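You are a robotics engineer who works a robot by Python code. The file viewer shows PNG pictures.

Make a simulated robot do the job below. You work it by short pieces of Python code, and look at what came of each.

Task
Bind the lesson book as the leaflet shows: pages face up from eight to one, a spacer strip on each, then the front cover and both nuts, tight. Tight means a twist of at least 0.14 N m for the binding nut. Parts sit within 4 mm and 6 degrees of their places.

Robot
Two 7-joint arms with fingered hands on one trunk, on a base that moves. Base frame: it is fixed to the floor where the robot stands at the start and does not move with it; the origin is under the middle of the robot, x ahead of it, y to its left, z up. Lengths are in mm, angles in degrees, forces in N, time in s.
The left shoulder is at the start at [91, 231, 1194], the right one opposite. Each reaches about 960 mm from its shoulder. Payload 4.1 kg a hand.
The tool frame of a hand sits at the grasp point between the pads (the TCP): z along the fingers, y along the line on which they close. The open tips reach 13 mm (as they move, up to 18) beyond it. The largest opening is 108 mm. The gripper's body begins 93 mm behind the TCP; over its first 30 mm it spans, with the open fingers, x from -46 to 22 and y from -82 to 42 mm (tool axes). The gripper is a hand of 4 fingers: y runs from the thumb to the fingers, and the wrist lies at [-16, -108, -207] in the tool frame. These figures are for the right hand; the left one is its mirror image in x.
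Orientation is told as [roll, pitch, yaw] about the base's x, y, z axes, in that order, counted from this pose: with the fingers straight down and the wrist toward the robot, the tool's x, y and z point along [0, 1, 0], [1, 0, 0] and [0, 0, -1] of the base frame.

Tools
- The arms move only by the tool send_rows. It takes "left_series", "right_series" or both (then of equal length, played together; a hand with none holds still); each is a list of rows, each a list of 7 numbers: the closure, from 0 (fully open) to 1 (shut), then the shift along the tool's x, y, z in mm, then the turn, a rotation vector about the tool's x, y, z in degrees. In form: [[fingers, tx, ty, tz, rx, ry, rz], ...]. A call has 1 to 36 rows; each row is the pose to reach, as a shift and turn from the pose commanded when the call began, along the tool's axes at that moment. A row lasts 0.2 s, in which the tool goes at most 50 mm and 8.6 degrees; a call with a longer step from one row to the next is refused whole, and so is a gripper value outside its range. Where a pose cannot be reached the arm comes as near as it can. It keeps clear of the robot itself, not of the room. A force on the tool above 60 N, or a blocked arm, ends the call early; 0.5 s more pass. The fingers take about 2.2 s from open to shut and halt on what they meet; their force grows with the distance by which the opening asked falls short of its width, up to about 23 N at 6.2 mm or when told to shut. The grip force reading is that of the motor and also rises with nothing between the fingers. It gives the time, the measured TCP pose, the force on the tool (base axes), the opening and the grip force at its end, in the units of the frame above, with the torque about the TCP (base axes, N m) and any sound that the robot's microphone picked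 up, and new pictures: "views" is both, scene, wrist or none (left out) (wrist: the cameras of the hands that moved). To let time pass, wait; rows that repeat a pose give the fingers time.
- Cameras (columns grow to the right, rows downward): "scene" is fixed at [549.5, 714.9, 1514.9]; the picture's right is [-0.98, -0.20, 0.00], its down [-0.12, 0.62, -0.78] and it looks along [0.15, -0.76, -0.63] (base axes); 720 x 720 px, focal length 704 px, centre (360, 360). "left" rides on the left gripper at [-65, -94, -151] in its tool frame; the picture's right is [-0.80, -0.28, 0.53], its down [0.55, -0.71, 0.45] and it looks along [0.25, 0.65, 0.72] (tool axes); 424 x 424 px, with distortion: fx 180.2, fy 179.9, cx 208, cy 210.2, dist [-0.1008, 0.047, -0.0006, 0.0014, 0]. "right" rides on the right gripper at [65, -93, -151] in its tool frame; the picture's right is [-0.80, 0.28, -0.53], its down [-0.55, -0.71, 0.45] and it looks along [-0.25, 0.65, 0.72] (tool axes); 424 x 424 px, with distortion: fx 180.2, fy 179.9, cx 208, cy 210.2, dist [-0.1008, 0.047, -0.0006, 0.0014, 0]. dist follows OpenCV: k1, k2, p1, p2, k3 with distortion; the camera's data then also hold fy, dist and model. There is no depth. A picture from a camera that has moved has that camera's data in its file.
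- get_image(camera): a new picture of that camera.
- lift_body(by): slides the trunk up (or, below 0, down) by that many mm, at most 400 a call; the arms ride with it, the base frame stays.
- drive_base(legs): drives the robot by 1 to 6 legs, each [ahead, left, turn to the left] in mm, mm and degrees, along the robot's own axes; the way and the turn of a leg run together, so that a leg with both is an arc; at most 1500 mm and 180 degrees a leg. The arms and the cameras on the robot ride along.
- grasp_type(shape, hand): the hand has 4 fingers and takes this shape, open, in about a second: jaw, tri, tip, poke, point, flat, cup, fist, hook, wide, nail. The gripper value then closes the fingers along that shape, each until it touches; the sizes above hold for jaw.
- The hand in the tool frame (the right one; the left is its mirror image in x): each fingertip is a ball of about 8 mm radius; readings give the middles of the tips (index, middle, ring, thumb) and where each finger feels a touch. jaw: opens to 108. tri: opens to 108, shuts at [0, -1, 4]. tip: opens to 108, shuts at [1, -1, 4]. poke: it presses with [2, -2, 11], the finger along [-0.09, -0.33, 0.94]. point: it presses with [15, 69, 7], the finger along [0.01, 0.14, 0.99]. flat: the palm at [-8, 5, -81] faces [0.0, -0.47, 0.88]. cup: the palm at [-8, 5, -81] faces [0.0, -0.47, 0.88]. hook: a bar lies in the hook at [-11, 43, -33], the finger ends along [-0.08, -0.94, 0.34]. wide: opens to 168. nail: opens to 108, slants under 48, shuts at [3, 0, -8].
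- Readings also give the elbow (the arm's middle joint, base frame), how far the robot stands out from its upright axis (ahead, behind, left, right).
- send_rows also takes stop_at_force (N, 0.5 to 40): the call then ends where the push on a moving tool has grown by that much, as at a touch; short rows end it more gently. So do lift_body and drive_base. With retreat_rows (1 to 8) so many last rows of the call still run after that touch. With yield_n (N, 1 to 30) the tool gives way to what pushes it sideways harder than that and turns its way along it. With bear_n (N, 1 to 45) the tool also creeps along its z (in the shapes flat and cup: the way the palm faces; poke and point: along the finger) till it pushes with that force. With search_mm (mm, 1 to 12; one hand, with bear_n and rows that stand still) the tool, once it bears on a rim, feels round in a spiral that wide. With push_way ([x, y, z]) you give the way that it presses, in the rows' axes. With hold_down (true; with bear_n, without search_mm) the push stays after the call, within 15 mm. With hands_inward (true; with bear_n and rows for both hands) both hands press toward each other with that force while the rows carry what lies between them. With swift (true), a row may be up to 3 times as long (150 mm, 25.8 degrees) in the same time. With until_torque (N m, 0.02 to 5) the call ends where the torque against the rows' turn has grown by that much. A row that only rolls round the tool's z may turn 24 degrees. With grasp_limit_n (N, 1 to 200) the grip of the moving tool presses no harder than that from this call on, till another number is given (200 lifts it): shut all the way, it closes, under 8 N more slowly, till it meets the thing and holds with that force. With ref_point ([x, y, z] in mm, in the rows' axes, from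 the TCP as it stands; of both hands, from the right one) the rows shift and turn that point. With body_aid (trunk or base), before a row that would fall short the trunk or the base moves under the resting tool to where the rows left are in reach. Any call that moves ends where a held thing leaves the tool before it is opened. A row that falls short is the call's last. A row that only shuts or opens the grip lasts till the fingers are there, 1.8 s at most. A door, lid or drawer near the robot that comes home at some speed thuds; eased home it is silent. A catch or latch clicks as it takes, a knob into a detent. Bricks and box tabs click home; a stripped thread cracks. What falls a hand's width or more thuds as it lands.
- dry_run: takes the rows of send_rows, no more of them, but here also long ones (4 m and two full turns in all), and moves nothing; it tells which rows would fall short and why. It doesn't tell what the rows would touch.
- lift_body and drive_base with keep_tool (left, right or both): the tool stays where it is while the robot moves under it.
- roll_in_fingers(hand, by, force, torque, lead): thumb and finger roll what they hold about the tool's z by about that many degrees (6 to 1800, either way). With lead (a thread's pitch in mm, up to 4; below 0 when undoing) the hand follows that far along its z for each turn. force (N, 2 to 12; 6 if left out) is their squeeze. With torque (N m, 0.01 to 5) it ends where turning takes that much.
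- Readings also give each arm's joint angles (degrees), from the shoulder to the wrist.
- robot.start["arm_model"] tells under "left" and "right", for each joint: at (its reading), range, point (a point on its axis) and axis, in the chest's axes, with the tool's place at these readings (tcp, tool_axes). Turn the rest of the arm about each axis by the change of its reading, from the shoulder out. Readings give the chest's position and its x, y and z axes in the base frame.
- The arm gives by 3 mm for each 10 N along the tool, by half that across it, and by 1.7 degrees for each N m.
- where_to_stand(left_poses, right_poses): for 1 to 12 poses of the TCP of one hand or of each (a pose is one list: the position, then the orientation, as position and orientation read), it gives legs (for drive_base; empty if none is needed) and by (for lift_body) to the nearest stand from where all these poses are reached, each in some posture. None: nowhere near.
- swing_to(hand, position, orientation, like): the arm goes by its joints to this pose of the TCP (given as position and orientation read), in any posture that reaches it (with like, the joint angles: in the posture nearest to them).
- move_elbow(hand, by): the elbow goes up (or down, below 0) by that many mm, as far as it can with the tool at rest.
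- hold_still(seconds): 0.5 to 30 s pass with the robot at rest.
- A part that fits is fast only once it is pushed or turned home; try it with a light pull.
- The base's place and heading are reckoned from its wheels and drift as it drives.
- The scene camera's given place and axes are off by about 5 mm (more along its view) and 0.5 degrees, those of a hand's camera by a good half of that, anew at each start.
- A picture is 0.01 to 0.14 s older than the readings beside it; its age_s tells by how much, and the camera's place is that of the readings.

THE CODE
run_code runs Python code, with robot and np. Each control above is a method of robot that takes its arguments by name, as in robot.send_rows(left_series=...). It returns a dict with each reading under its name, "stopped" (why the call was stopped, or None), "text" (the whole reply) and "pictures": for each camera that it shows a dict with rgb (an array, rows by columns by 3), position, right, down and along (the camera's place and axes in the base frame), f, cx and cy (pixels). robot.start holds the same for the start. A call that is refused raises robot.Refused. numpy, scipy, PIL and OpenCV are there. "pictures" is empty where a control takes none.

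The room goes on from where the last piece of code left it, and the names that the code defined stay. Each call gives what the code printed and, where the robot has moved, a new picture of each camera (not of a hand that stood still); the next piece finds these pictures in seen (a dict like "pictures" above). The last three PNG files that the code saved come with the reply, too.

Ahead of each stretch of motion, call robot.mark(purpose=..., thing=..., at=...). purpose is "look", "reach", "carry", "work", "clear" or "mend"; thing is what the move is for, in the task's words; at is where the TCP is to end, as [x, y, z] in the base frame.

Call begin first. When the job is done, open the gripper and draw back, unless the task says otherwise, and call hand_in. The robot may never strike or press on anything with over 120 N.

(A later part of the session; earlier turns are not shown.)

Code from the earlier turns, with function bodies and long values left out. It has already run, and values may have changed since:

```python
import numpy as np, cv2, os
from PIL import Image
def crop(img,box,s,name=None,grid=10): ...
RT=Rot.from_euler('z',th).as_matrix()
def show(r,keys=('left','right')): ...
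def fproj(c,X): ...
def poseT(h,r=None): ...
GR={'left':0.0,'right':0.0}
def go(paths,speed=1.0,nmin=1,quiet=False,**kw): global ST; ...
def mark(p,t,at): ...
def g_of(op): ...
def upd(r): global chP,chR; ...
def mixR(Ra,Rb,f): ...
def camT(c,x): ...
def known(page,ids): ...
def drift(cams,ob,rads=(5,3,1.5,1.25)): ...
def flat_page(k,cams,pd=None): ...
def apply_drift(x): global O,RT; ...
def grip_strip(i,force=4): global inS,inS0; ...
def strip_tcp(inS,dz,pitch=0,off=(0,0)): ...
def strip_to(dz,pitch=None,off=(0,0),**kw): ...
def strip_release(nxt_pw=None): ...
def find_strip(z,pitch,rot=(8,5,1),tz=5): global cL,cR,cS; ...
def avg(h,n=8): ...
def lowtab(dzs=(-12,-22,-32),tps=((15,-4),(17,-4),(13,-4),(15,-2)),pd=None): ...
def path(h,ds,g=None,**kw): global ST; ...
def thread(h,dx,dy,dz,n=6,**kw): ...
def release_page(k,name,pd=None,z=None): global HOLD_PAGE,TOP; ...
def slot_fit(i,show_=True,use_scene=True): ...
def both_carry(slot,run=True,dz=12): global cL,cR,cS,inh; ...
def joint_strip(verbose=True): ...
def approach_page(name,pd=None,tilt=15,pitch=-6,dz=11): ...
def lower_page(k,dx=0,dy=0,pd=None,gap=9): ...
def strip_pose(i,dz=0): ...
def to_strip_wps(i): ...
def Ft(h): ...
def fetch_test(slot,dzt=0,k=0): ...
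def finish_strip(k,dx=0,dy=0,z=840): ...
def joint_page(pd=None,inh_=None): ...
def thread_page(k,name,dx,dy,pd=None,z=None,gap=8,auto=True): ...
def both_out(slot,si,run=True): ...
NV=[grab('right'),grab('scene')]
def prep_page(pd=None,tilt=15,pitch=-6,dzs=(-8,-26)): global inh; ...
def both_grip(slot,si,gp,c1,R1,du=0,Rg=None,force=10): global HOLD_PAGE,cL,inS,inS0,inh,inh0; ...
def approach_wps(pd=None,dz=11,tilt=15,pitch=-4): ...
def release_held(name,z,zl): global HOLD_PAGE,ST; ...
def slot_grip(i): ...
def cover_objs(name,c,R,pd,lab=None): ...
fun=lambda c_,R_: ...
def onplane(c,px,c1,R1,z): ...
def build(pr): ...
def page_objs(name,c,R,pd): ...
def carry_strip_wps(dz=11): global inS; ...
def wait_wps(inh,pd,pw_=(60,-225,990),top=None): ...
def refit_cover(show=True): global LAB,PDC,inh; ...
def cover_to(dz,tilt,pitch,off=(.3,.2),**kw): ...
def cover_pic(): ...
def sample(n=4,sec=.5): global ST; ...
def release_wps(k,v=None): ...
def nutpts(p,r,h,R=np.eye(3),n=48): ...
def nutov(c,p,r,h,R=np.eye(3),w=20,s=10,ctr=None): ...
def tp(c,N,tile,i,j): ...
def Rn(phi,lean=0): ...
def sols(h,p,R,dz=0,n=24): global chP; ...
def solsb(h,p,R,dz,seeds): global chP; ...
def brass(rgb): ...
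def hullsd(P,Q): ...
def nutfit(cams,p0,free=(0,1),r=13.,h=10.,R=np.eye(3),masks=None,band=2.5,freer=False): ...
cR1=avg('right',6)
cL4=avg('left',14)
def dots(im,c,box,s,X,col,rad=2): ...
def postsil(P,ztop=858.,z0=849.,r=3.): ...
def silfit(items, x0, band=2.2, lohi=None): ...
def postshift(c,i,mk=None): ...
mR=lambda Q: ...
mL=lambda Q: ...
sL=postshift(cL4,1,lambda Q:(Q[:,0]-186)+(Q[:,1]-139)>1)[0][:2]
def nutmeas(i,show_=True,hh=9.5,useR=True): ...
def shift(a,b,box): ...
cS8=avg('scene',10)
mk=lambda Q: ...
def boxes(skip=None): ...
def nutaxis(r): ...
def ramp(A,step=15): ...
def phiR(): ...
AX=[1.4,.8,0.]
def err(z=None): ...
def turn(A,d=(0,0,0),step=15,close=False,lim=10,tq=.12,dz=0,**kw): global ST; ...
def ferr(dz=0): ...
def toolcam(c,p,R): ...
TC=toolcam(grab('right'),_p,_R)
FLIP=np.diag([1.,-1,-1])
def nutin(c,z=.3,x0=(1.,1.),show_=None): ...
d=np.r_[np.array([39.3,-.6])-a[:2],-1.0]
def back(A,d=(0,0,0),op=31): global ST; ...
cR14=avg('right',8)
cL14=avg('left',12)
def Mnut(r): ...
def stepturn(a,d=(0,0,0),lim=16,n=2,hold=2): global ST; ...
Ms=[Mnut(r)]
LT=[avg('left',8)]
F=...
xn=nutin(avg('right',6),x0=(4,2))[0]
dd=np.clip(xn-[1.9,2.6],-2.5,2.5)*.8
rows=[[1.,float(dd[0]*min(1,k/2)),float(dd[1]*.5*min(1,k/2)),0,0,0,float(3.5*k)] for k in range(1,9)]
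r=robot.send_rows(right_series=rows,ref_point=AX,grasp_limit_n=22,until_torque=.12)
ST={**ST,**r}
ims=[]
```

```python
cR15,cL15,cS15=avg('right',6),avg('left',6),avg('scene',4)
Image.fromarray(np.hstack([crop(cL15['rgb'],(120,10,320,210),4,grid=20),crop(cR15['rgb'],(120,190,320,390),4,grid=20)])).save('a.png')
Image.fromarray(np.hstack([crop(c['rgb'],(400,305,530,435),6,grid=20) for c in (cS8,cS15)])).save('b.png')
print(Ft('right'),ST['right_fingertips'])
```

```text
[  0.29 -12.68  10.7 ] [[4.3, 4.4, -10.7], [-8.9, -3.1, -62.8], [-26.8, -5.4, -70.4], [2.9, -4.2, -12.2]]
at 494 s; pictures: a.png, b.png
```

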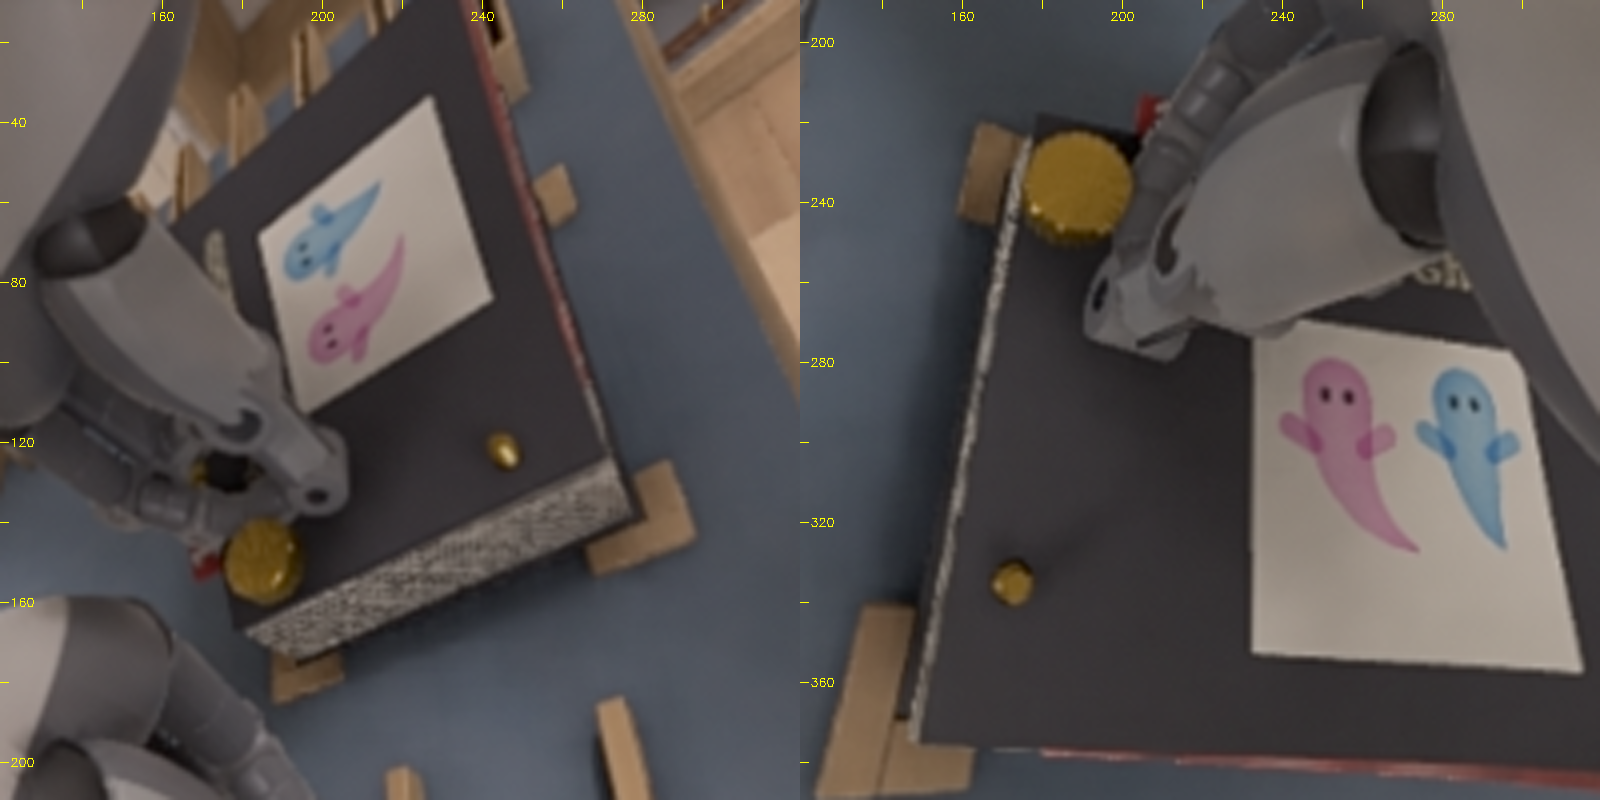

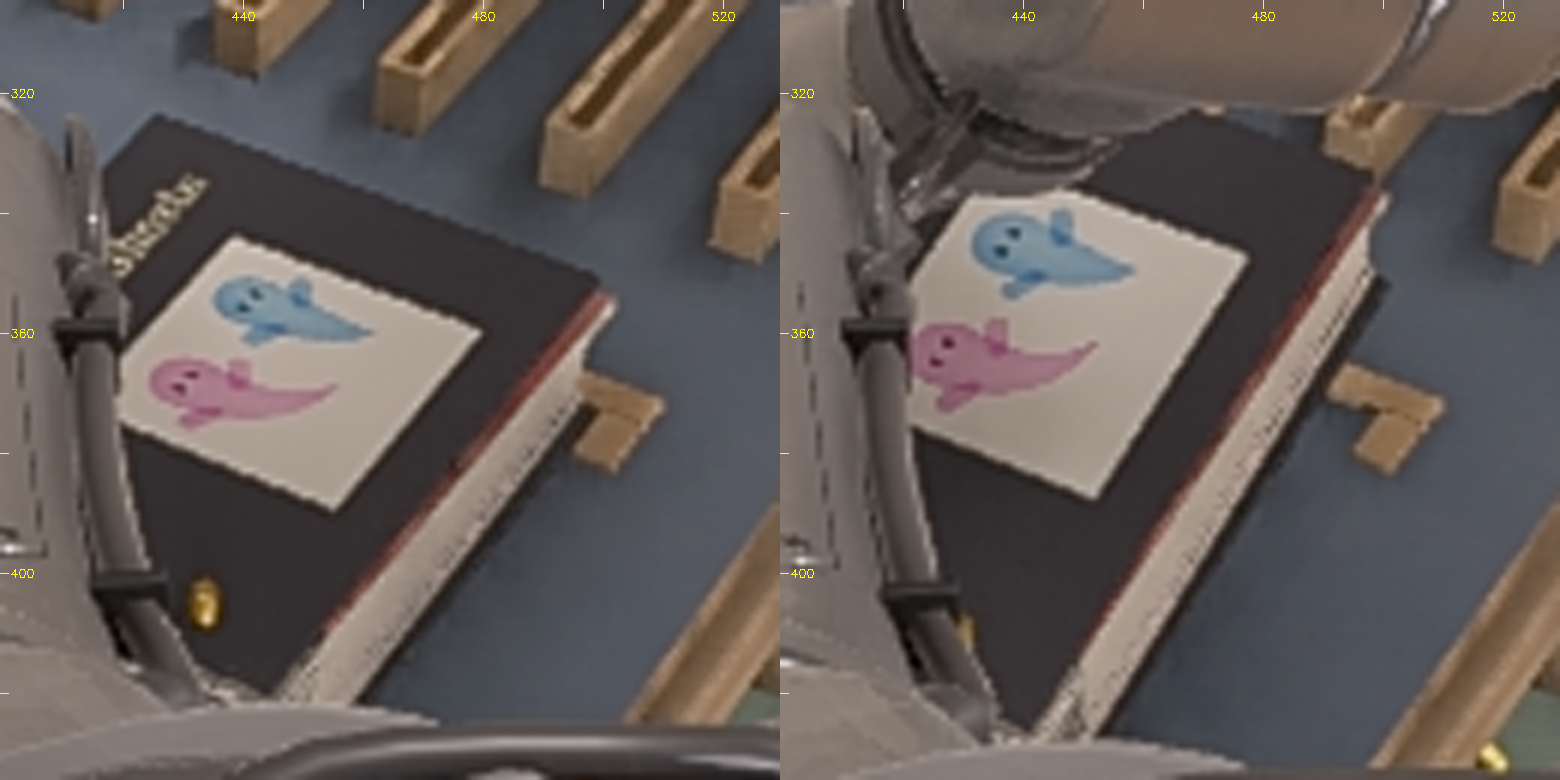

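```python
mark('mend','lesson book',[39,-24,850])
r=path('right',[[0,-1.15*k,-.2*k] for k in range(1,15)]); print(Ft('right'),r.get('right_touch'))
cR15,cL15,cS15=avg('right',6),avg('left',8),avg('scene',4)
Image.fromarray(np.hstack([crop(cL15['rgb'],(120,10,320,210),4,grid=20),crop(cR15['rgb'],(120,190,320,390),4,grid=20)])).save('a.png')
Image.fromarray(np.hstack([crop(c['rgb'],(400,305,530,435),6,grid=20) for c in (cS8,cS15)])).save('b.png')
print(postshift(cL15,0))
```

```text
t 497.7 stopped: None
right T [ 39.24 -21.11 848.1 ] ori [0.2, 0.2, -35.4] F [-3.3, -6.8, 3.6] M [0.11, -0.02, 0.0] open 0.0 gf 22.0 q [70.4, 36.0, -101.9, 123.7, 37.9, -100.1, 146.5]
[-0.56 -7.54  3.6 ] None
(array([-0.04,  0.85,  1.63]), 0.093)
at 498 s; pictures: scene, right, a.png, b.png
```

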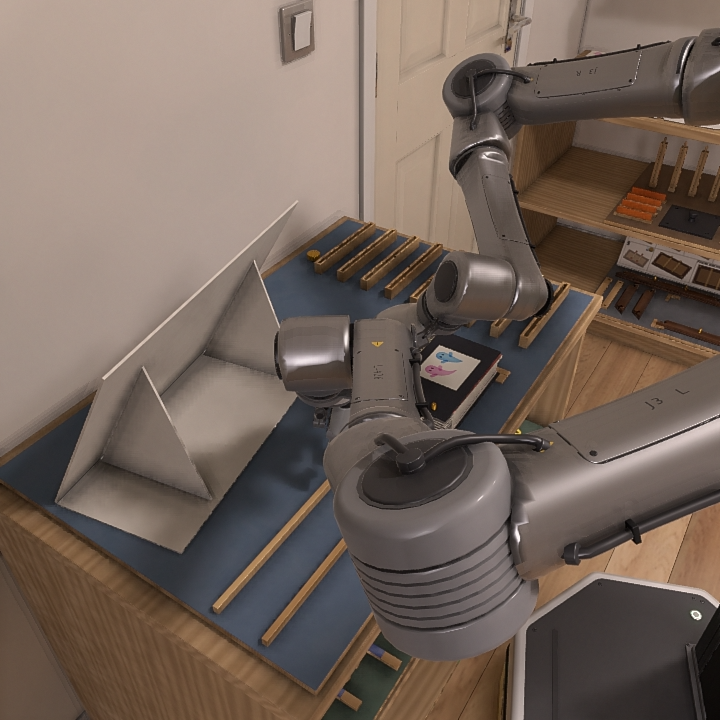

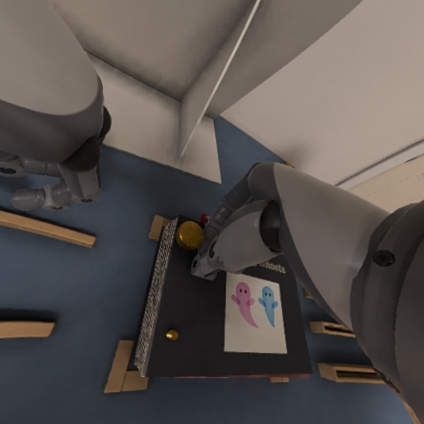

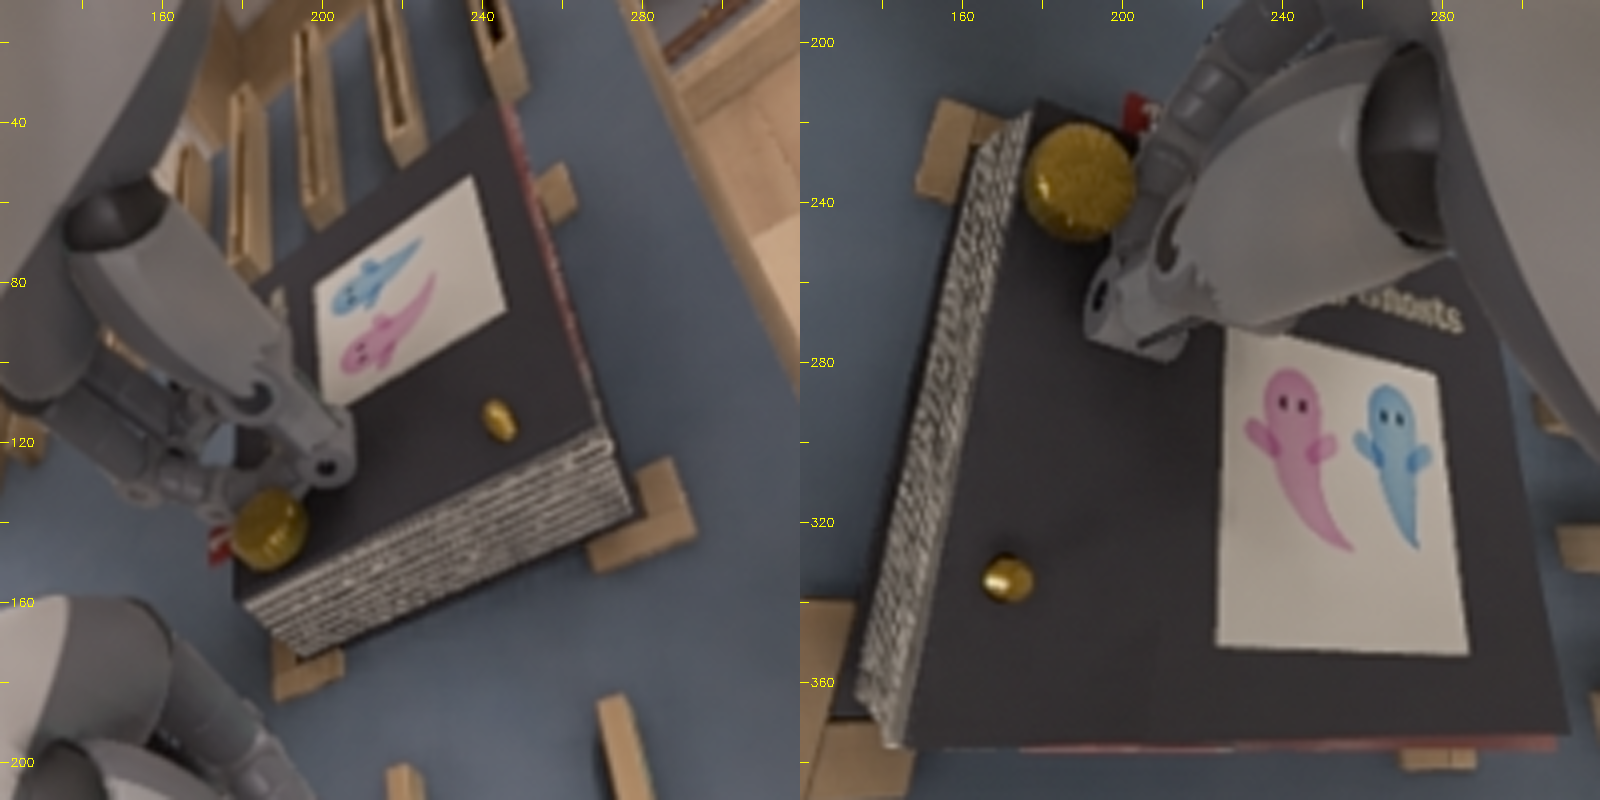

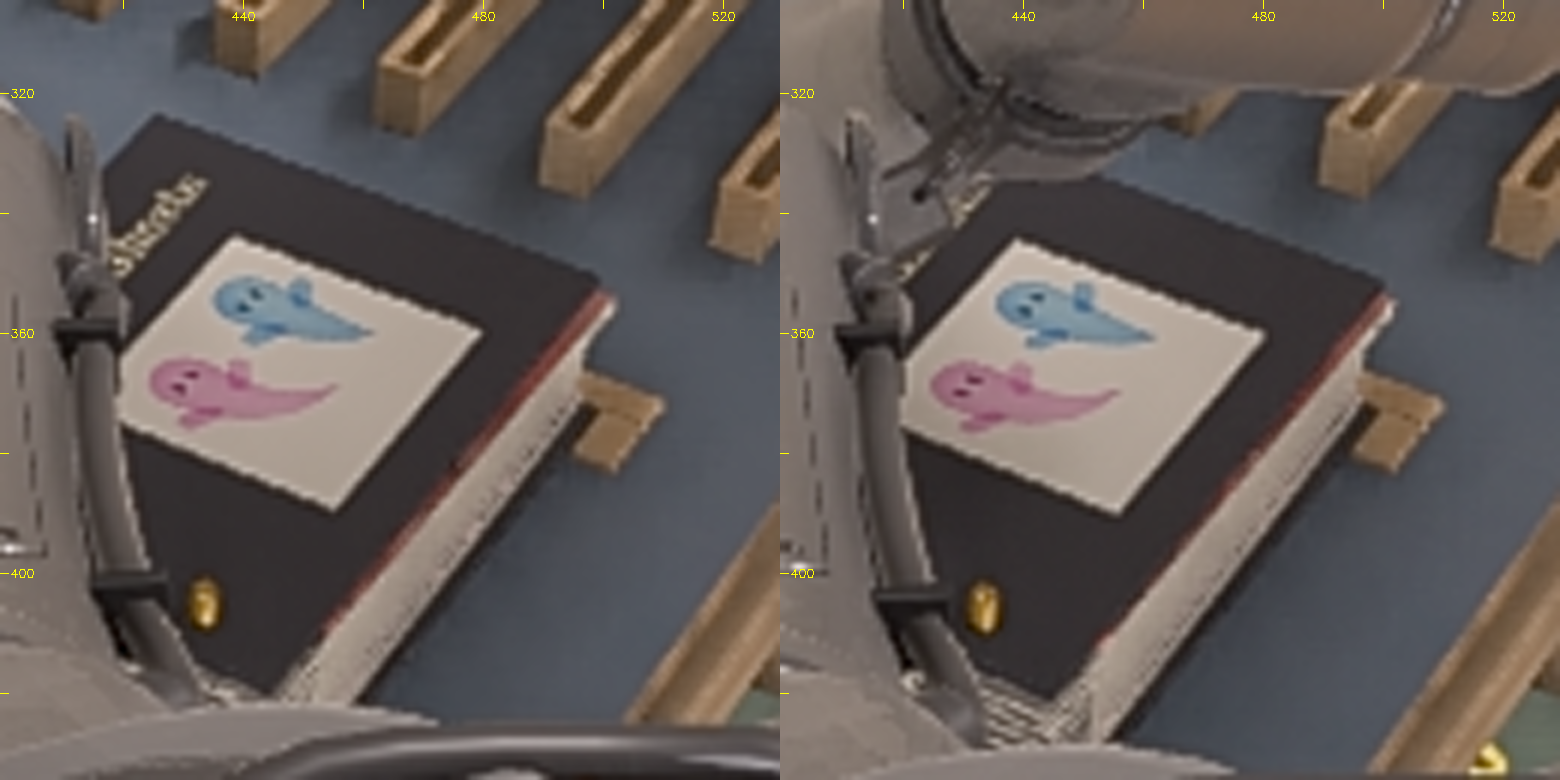

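```python
mark('mend','binding nut 1',[39,-1,862])
r=path('right',[[0,-3,.5],[0,-6,4],[0,-7,12]],g=g_of(6),grasp_limit_n=14); print(Ft('right'))
ATRI=np.array([1.0,1.2,0.]); NUT1=np.array([39.2,-.8]); Rt=Rn(25)
p,R=poseT('right')
w=[(p+[0,5,14],mixR(R,Rt,.25),.7),(np.r_[NUT1,886]-Rt@ATRI,Rt,.2)]
r=go({'right':w})
r=robot.grasp_type(shape='tri',hand='right'); ST={**ST,**r}; GR['right']=0.; upd(r); show(r,('right',)); print(r['right_fingertips'])
cL16=avg('left',12); cR16=avg('right',10)
Image.fromarray(np.hstack([crop(c['rgb'],(165,80,295,190),6,grid=10) for c in (cL14,cL16)])).save('a.png')
Image.fromarray(crop(cR16['rgb'],(110,200,260,350),6,grid=10)).save('b.png')
```

```text
t 498.8 stopped: None
right T [ 36.85 -25.93 859.9 ] ori [0.1, 0.3, -35.4] F [0.6, 0.5, 0.3] M [-0.04, -0.02, 0.0] open 6.7 gf 0.0 q [70.8, 37.2, -101.0, 125.7, 38.6, -101.2, 146.5]
[0.37 0.69 0.3 ]
t 501.7 stopped: None
right T [ 40.76  -1.04 885.4 ] ori [0.1, 0.0, 43.3] F [-0.5, -0.3, -0.4] M [0.01, 0.01, 0.01] open 64.1 gf 0.1 q [81.5, 53.2, -115.6, 123.8, 14.6, -38.2, 87.9]
t 502.6 stopped: None
right T [ 40.83  -1.22 885.2 ] ori [0.3, 0.0, 43.1] F [-0.7, -0.3, 0.3] M [0.03, -0.02, -0.01] open 100.1 gf 0.0 q [81.4, 53.2, -115.5, 123.8, 14.6, -38.2, 88.0]
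[[9.2, 61.5, 3.3], [-10.3, 53.1, 4.1], [-27.0, -8.3, -59.8], [-6.5, -60.7, 1.5]]
at 503 s; pictures: scene, right, a.png, b.png
```

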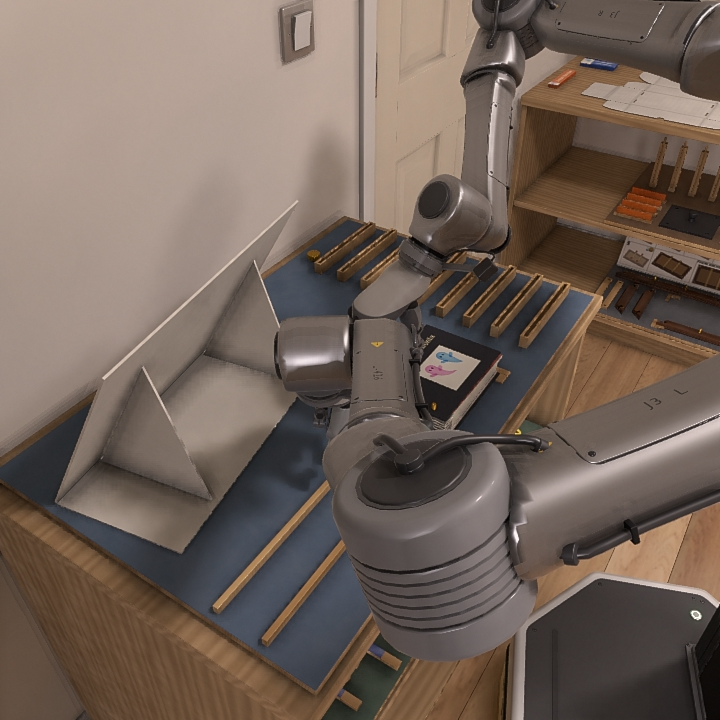

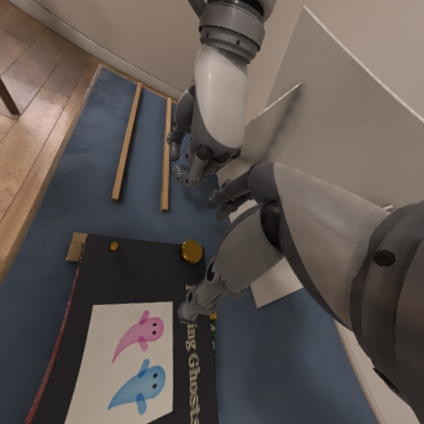

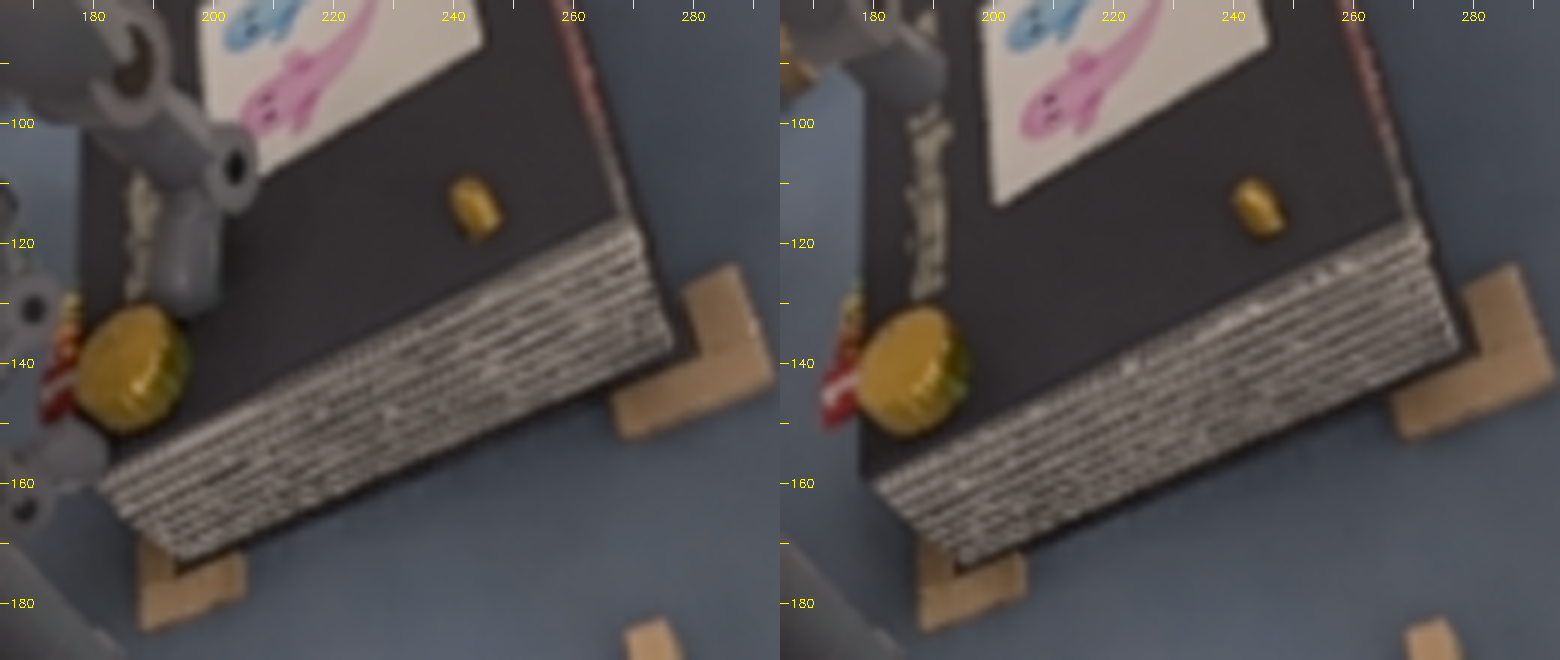

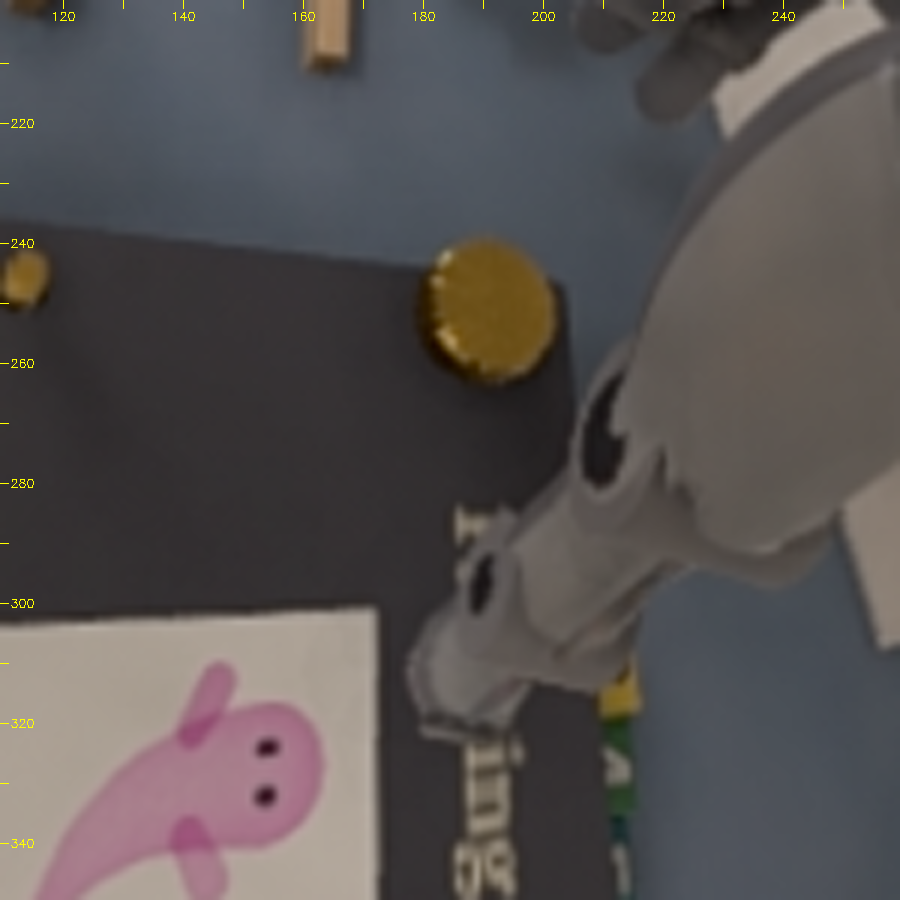

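```python
sR16=postshift(cR16,0); sL16=postshift(cL16,0); print(sR16,sL16)
sLf=sL+ (sL16[0][:2]-np.array([-.46,1.19]))
mL2=lambda Q:(Q[:,0]>178)|(Q[:,1]>152)
x,e=silfit([(cR16,lambda x:fproj(cR16,np.vstack(nutpts(x[:3],12+x[3],10+x[4])))+sR16[0][:2],None),(cL16,lambda x:fproj(cL16,np.vstack(nutpts(x[:3],12+x[3],10+x[4])))+sLf,mL2)],[38,0,850,0,0]); print(x,e)
ims=[]
for c,sft in ((cR16,sR16[0][:2]),(cL16,sLf)):
    xx,yy=np.round(fproj(c,x[None,:3])[0]).astype(int); box=np.array([xx-20,yy-22,xx+20,yy+18]); im=crop(c['rgb'],box,17,grid=5); b2=box-np.r_[sft,0,0]
    lo,hi=nutpts(x[:3],12+x[3],10+x[4],n=24); dots(im,c,b2,17,lo,(255,0,0)); dots(im,c,b2,17,hi,(0,255,0)); ims.append(im)
Image.fromarray(np.hstack(ims)).save('a.png')
p,R=poseT('right'); cc={**TC,'rgb':cR16['rgb']}; zn=p[2]-850.3
xt,e=silfit([(cc,lambda x:fproj(cc,np.vstack(nutpts(np.array([x[0],x[1],zn]),12.3,10,FLIP))),None)],[1,1]); print('tool',xt,e)
```

```text
(array([ 1.44, -2.2 ,  0.95]), 0.091) (array([-0.16,  0.79,  1.27]), 0.082)
[ 38.38  -0.63 852.39   0.8   -1.49] 0.202
tool [2.03 1.63] 0.144
at 503 s; pictures: a.png
```

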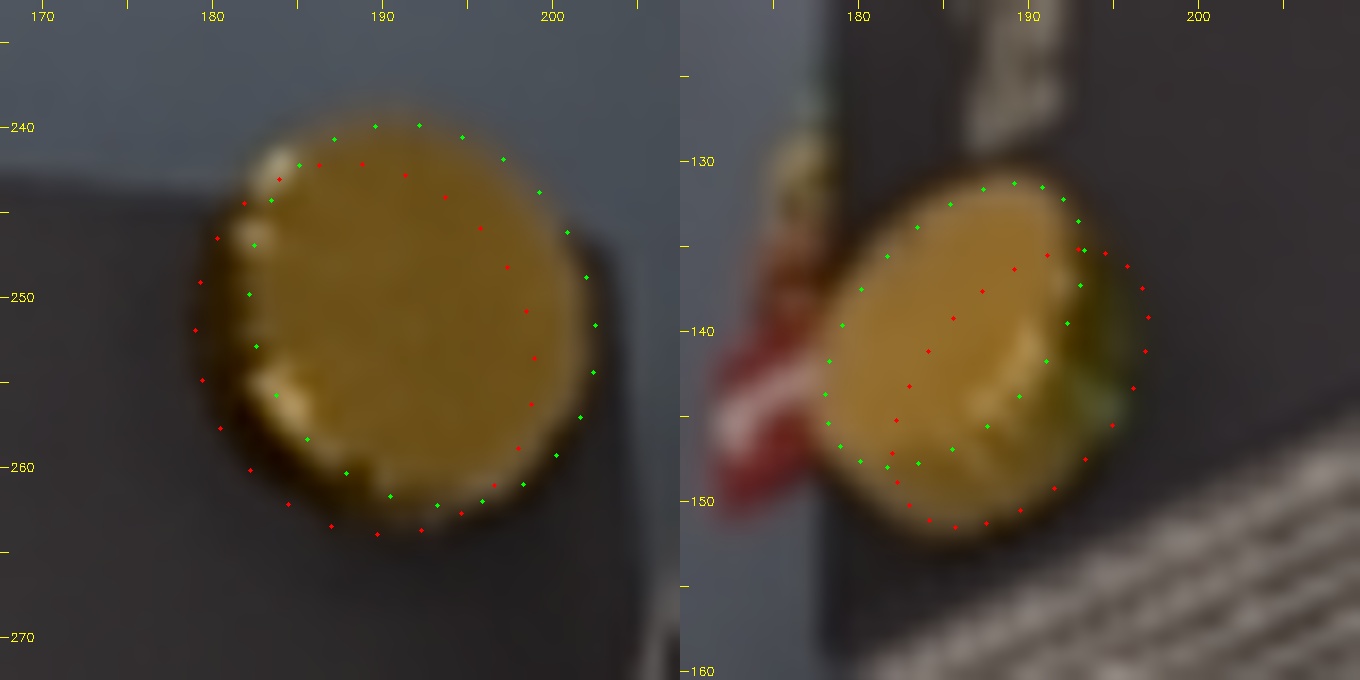

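```python
p,R=poseT('right'); d=R@np.array([.5,-.9,0]); g34=float(g_of(35))
mark('reach','binding nut 1',np.r_[(p+d)[:2],862.5])
r=go({'right':[(np.r_[(p+d)[:2],876],R,.55),(np.r_[(p+d)[:2],868],R,g34),(np.r_[(p+d)[:2],863.0],R,g34)]},speed=.9); print(r.get('right_touch'),r['right_fingertips'])
r=robot.send_rows(right_series=[[1.,0,0,0,0,0,0]],grasp_limit_n=14); ST={**ST,**r}; GR['right']=1.; show(r,('right',)); print(r.get('right_touch'),r['right_fingertips'],poseT('right')[1].T@Ft('right'))
Image.fromarray(np.hstack([crop(avg('left',8)['rgb'],(160,112,215,167),12,grid=5),crop(avg('right',8)['rgb'],(172,214,227,269),12,grid=5)])).save('a.png')
```

```text
t 505.5 stopped: None
right T [ 40.66  -3.23 863.1 ] ori [0.3, 0.0, 43.1] F [0.1, 1.0, 0.1] M [-0.03, 0.02, 0.0] open 35.8 gf 0.0 q [79.2, 52.2, -116.0, 121.9, 11.7, -37.8, 89.2]
None [[9.2, 23.3, 4.2], [-10.3, 27.1, 3.5], [-27.0, -8.3, -59.8], [-2.1, -24.8, 2.9]]
t 507.2 stopped: None
right T [ 40.93  -3.66 863.  ] ori [0.3, -0.1, 43.1] F [0.9, -1.9, 0.5] M [0.06, -0.01, -0.04] open 19.2 gf 9.7 q [79.2, 52.2, -116.0, 121.9, 11.7, -37.8, 89.3]
[[8.1, 14.2, 4.4], [-4.9, 13.5, 4.6], None, [1.0, -10.7, 2.9]] [[9.1, 20.0, 4.0], [-10.9, 15.9, 4.9], [-27.2, -7.6, -66.2], [0.9, -15.9, 3.3]] [-2.   -0.64 -0.51]
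at 507 s; pictures: scene, right, a.png
```

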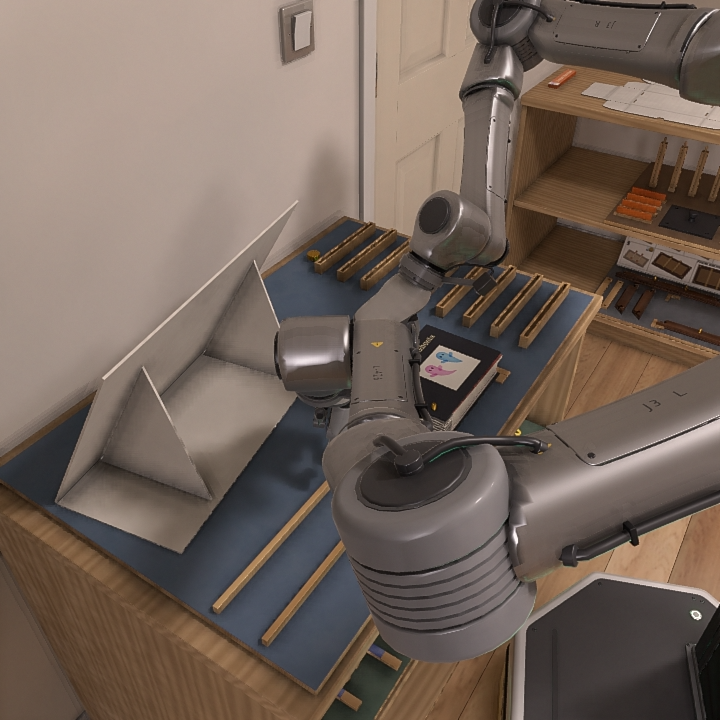

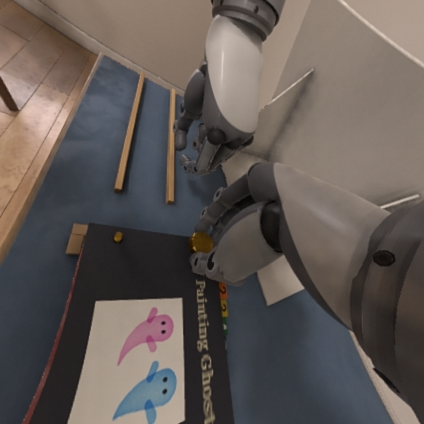

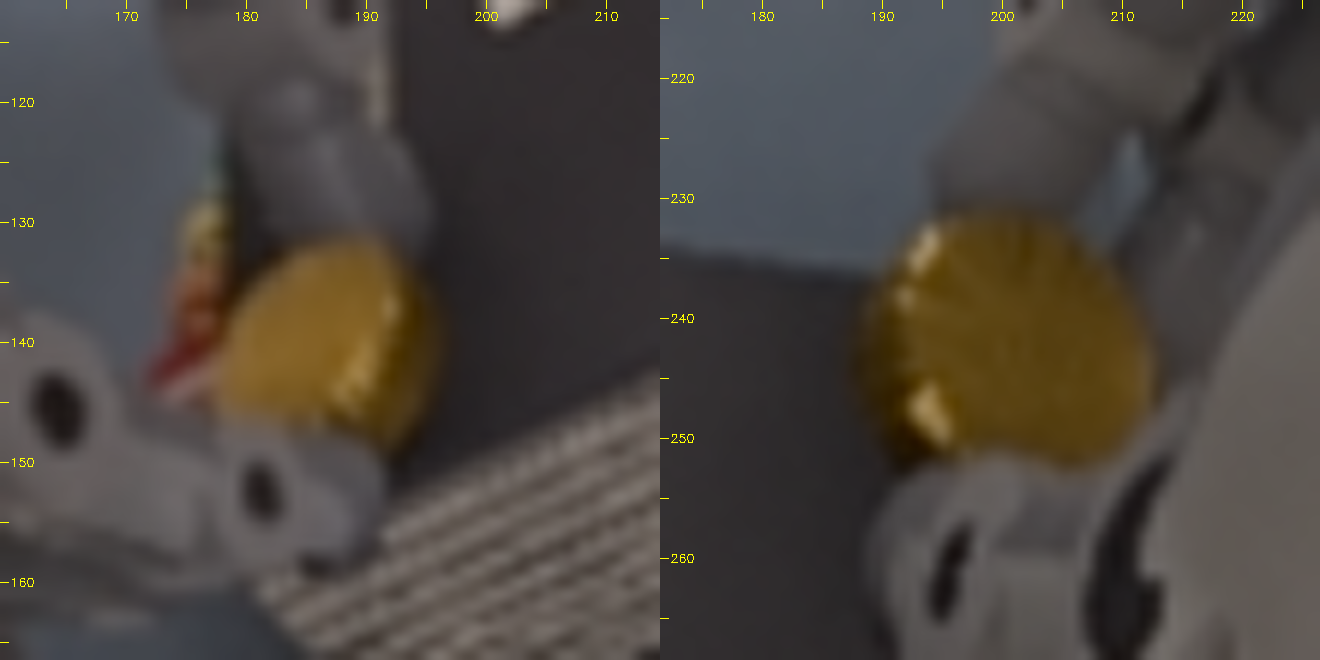

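```python
def tri_axis(r=None):
    t=np.array((r or ST)['right_fingertips'])[[0,1,3],:2]; A=t[0]-t[1:]; b=((t[0]**2).sum()-(t[1:]**2).sum(1))/2; return [float(v) for v in np.linalg.solve(A,b)]+[0.]
def rep(r):
    p,R=poseT('right'); print('t',r['time_s'],r['stopped'],'phi %.1f'%phiR(),'axis',(p+R@np.array(tri_axis())).round(1),'Mz %.3f'%Mnut(r),'Ftool',(R.T@Ft('right')).round(1),'gf',r['right_gripper_force'],'open',r['right_opening'],'ax',np.round(tri_axis(),1),r.get('right_touch'),[l for l in r['text'].split('\n') if not l.startswith(('left','right','time','trunk','robot','stands','chest','stopped'))])
AX=tri_axis(); print(AX)
mark('work','binding nut 1',poseT('right')[0])
r=robot.send_rows(right_series=[[1.,0,0,0,0,0,float(a)] for a in ramp(75,5)],ref_point=AX,until_torque=.2); ST={**ST,**r}; rep(r)
cL17=avg('left',8); cR17=avg('right',8)
Image.fromarray(np.hstack([crop(cL17['rgb'],(160,112,215,167),12,grid=5),crop(cR17['rgb'],(172,214,227,269),12,grid=5)])).save('a.png'); print(postshift(cL17,0))
```

```text
[2.229786083754639, 2.6827508109529794, 0.0]
t 513.1 None phi 100.2 axis [ 38.3   0.7 862.9] Mz 0.183 Ftool [-4.3  0.9  0.2] gf 13.8 open 20.1 ax [2.5 1.7 0. ] [[8.3, 13.5, 4.3], [-6.0, 11.0, 3.9], None, [2.0, -9.8, 3.3]] []
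(array([-0.06,  0.65,  1.44]), 0.078)
at 513 s; pictures: scene, right, a.png
```

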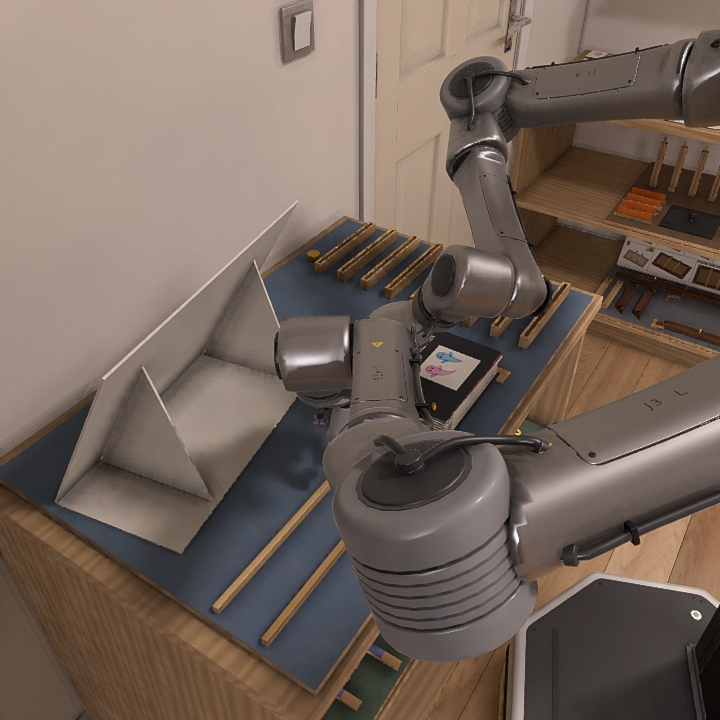

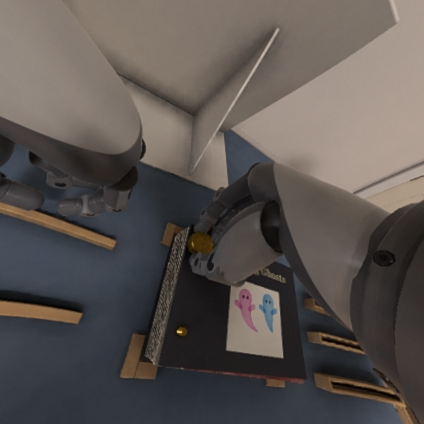

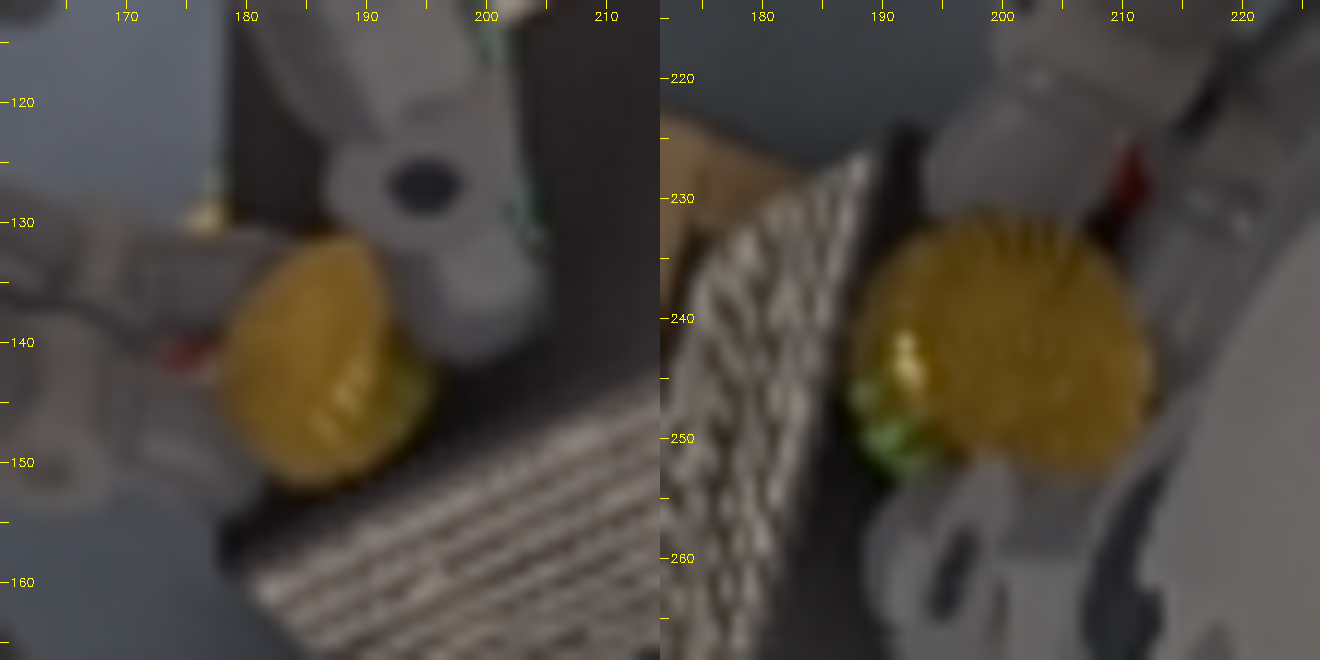

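```python
M=[]
for k in range(4):
    r=robot.hold_still(seconds=.5); ST={**ST,**r}; M.append(round(Mnut(r),3))
print(M,np.mean(M),r['time_s'],poseT('right')[1].T@RT.T@np.array(r['right_mean force']),r['right_gripper_force'])
```

```text
[np.float64(0.142), np.float64(0.182), np.float64(0.151), np.float64(0.161)] 0.159 515.2 [-4.24  0.   -0.12] 14.2
at 515 s; pictures: scene
```

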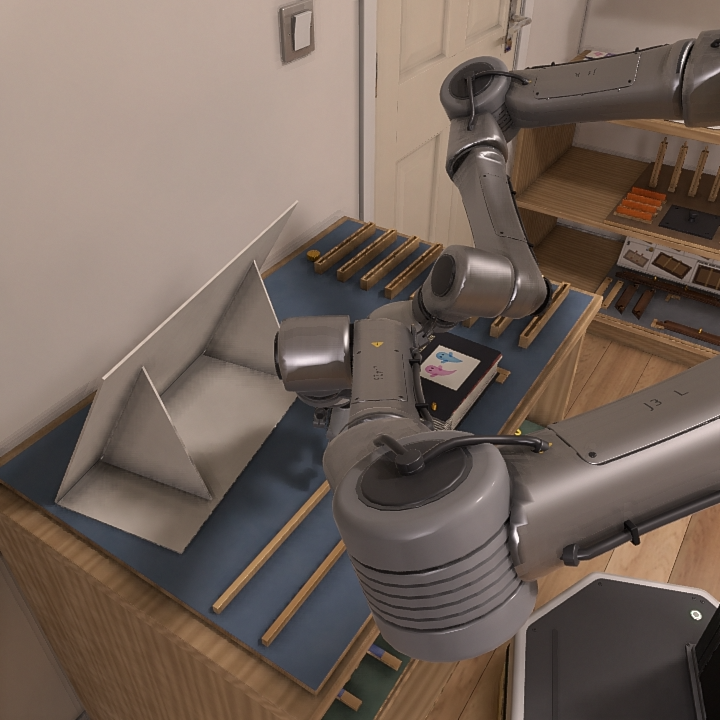

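```python
F=Ft('right'); r=back(90,d=np.r_[.2*F[:2],-.3],op=30)
r=robot.send_rows(right_series=[[1.,0,0,0,0,0,0]]*2,grasp_limit_n=20); ST={**ST,**r}; GR['right']=1.; rep(r)
AX=tri_axis()
r=robot.send_rows(right_series=[[1.,0,0,0,0,0,float(a)] for a in ramp(90,5)],ref_point=AX,until_torque=.21); ST={**ST,**r}; rep(r)
M=[Mnut(r)]
for k in range(3):
    r=robot.hold_still(seconds=.5); ST={**ST,**r}; M.append(Mnut(r))
print(np.round(M,3),np.mean(M))
cL17=avg('left',8); cR17=avg('right',8)
Image.fromarray(np.hstack([crop(cL17['rgb'],(160,112,215,167),12,grid=5),crop(cR17['rgb'],(172,214,227,269),12,grid=5)])).save('a.png'); print(postshift(cL17,0))
```

```text
back t 519.0 None phi 10 axis [ 38.7  -0.4 863. ] open 28.6 q [  82.   53. -119.  118.   13.  -24.   77.] [None, None, None, [1.3, -26.4, 13.4]]
t 520.5 None phi 10.2 axis [ 40.6  -1.1 862.3] Mz 0.113 Ftool [-3.1 -0.9 -0.3] gf 20.1 open 15.3 ax [2.7 2.3 0. ] [[8.0, 14.8, 4.0], [-5.9, 11.7, 4.5], None, [1.8, -10.0, 3.8]] []
t 523.8 stopped in row 13 (right hand): the torque grew by the amount asked; the commanded pose is now the measured one phi 64.9 axis [ 36.9   2.2 862.4] Mz 0.262 Ftool [-2.8 -1.8 -0.3] gf 20.1 open 13.8 ax [7.4 3.9 0. ] [[9.0, 22.0, 11.6], [-6.0, 9.9, 2.2], None, [2.2, -6.4, 1.7]] []
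[0.26 0.18 0.24 0.2 ] 0.2219357265793856
(array([0.29, 0.89, 1.42]), 0.102)
at 525 s; pictures: scene, right, a.png
```

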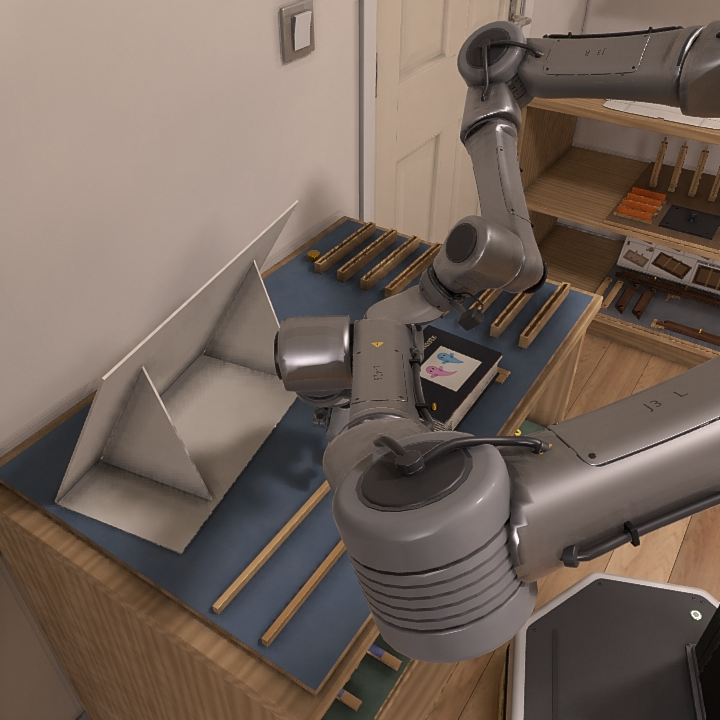

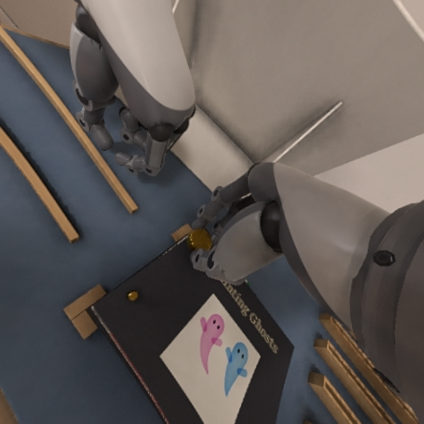

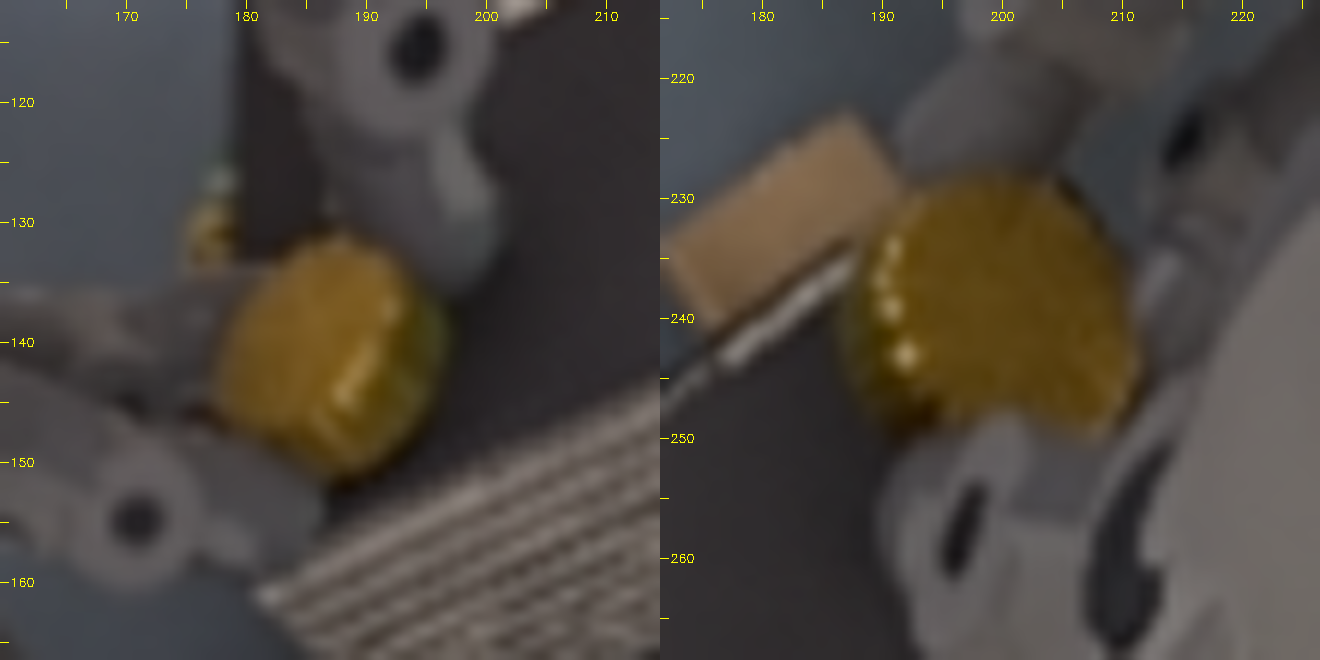

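```python
cS18=avg('scene',10)
Image.fromarray(np.vstack([np.hstack([cv2.resize(c['rgb'],None,fx=2,fy=2,interpolation=cv2.INTER_CUBIC) for c in cs]) for cs in ((NV[0],NV[2]),(NV[4],cR1))])).save('a.png')
Image.fromarray(np.hstack([crop(cS18['rgb'],(270,0,330,70),10,grid=10),crop(cS18['rgb'],(295,210,385,280),10,grid=10)])).save('b.png')
```

```text
at 525 s; pictures: a.png, b.png
```

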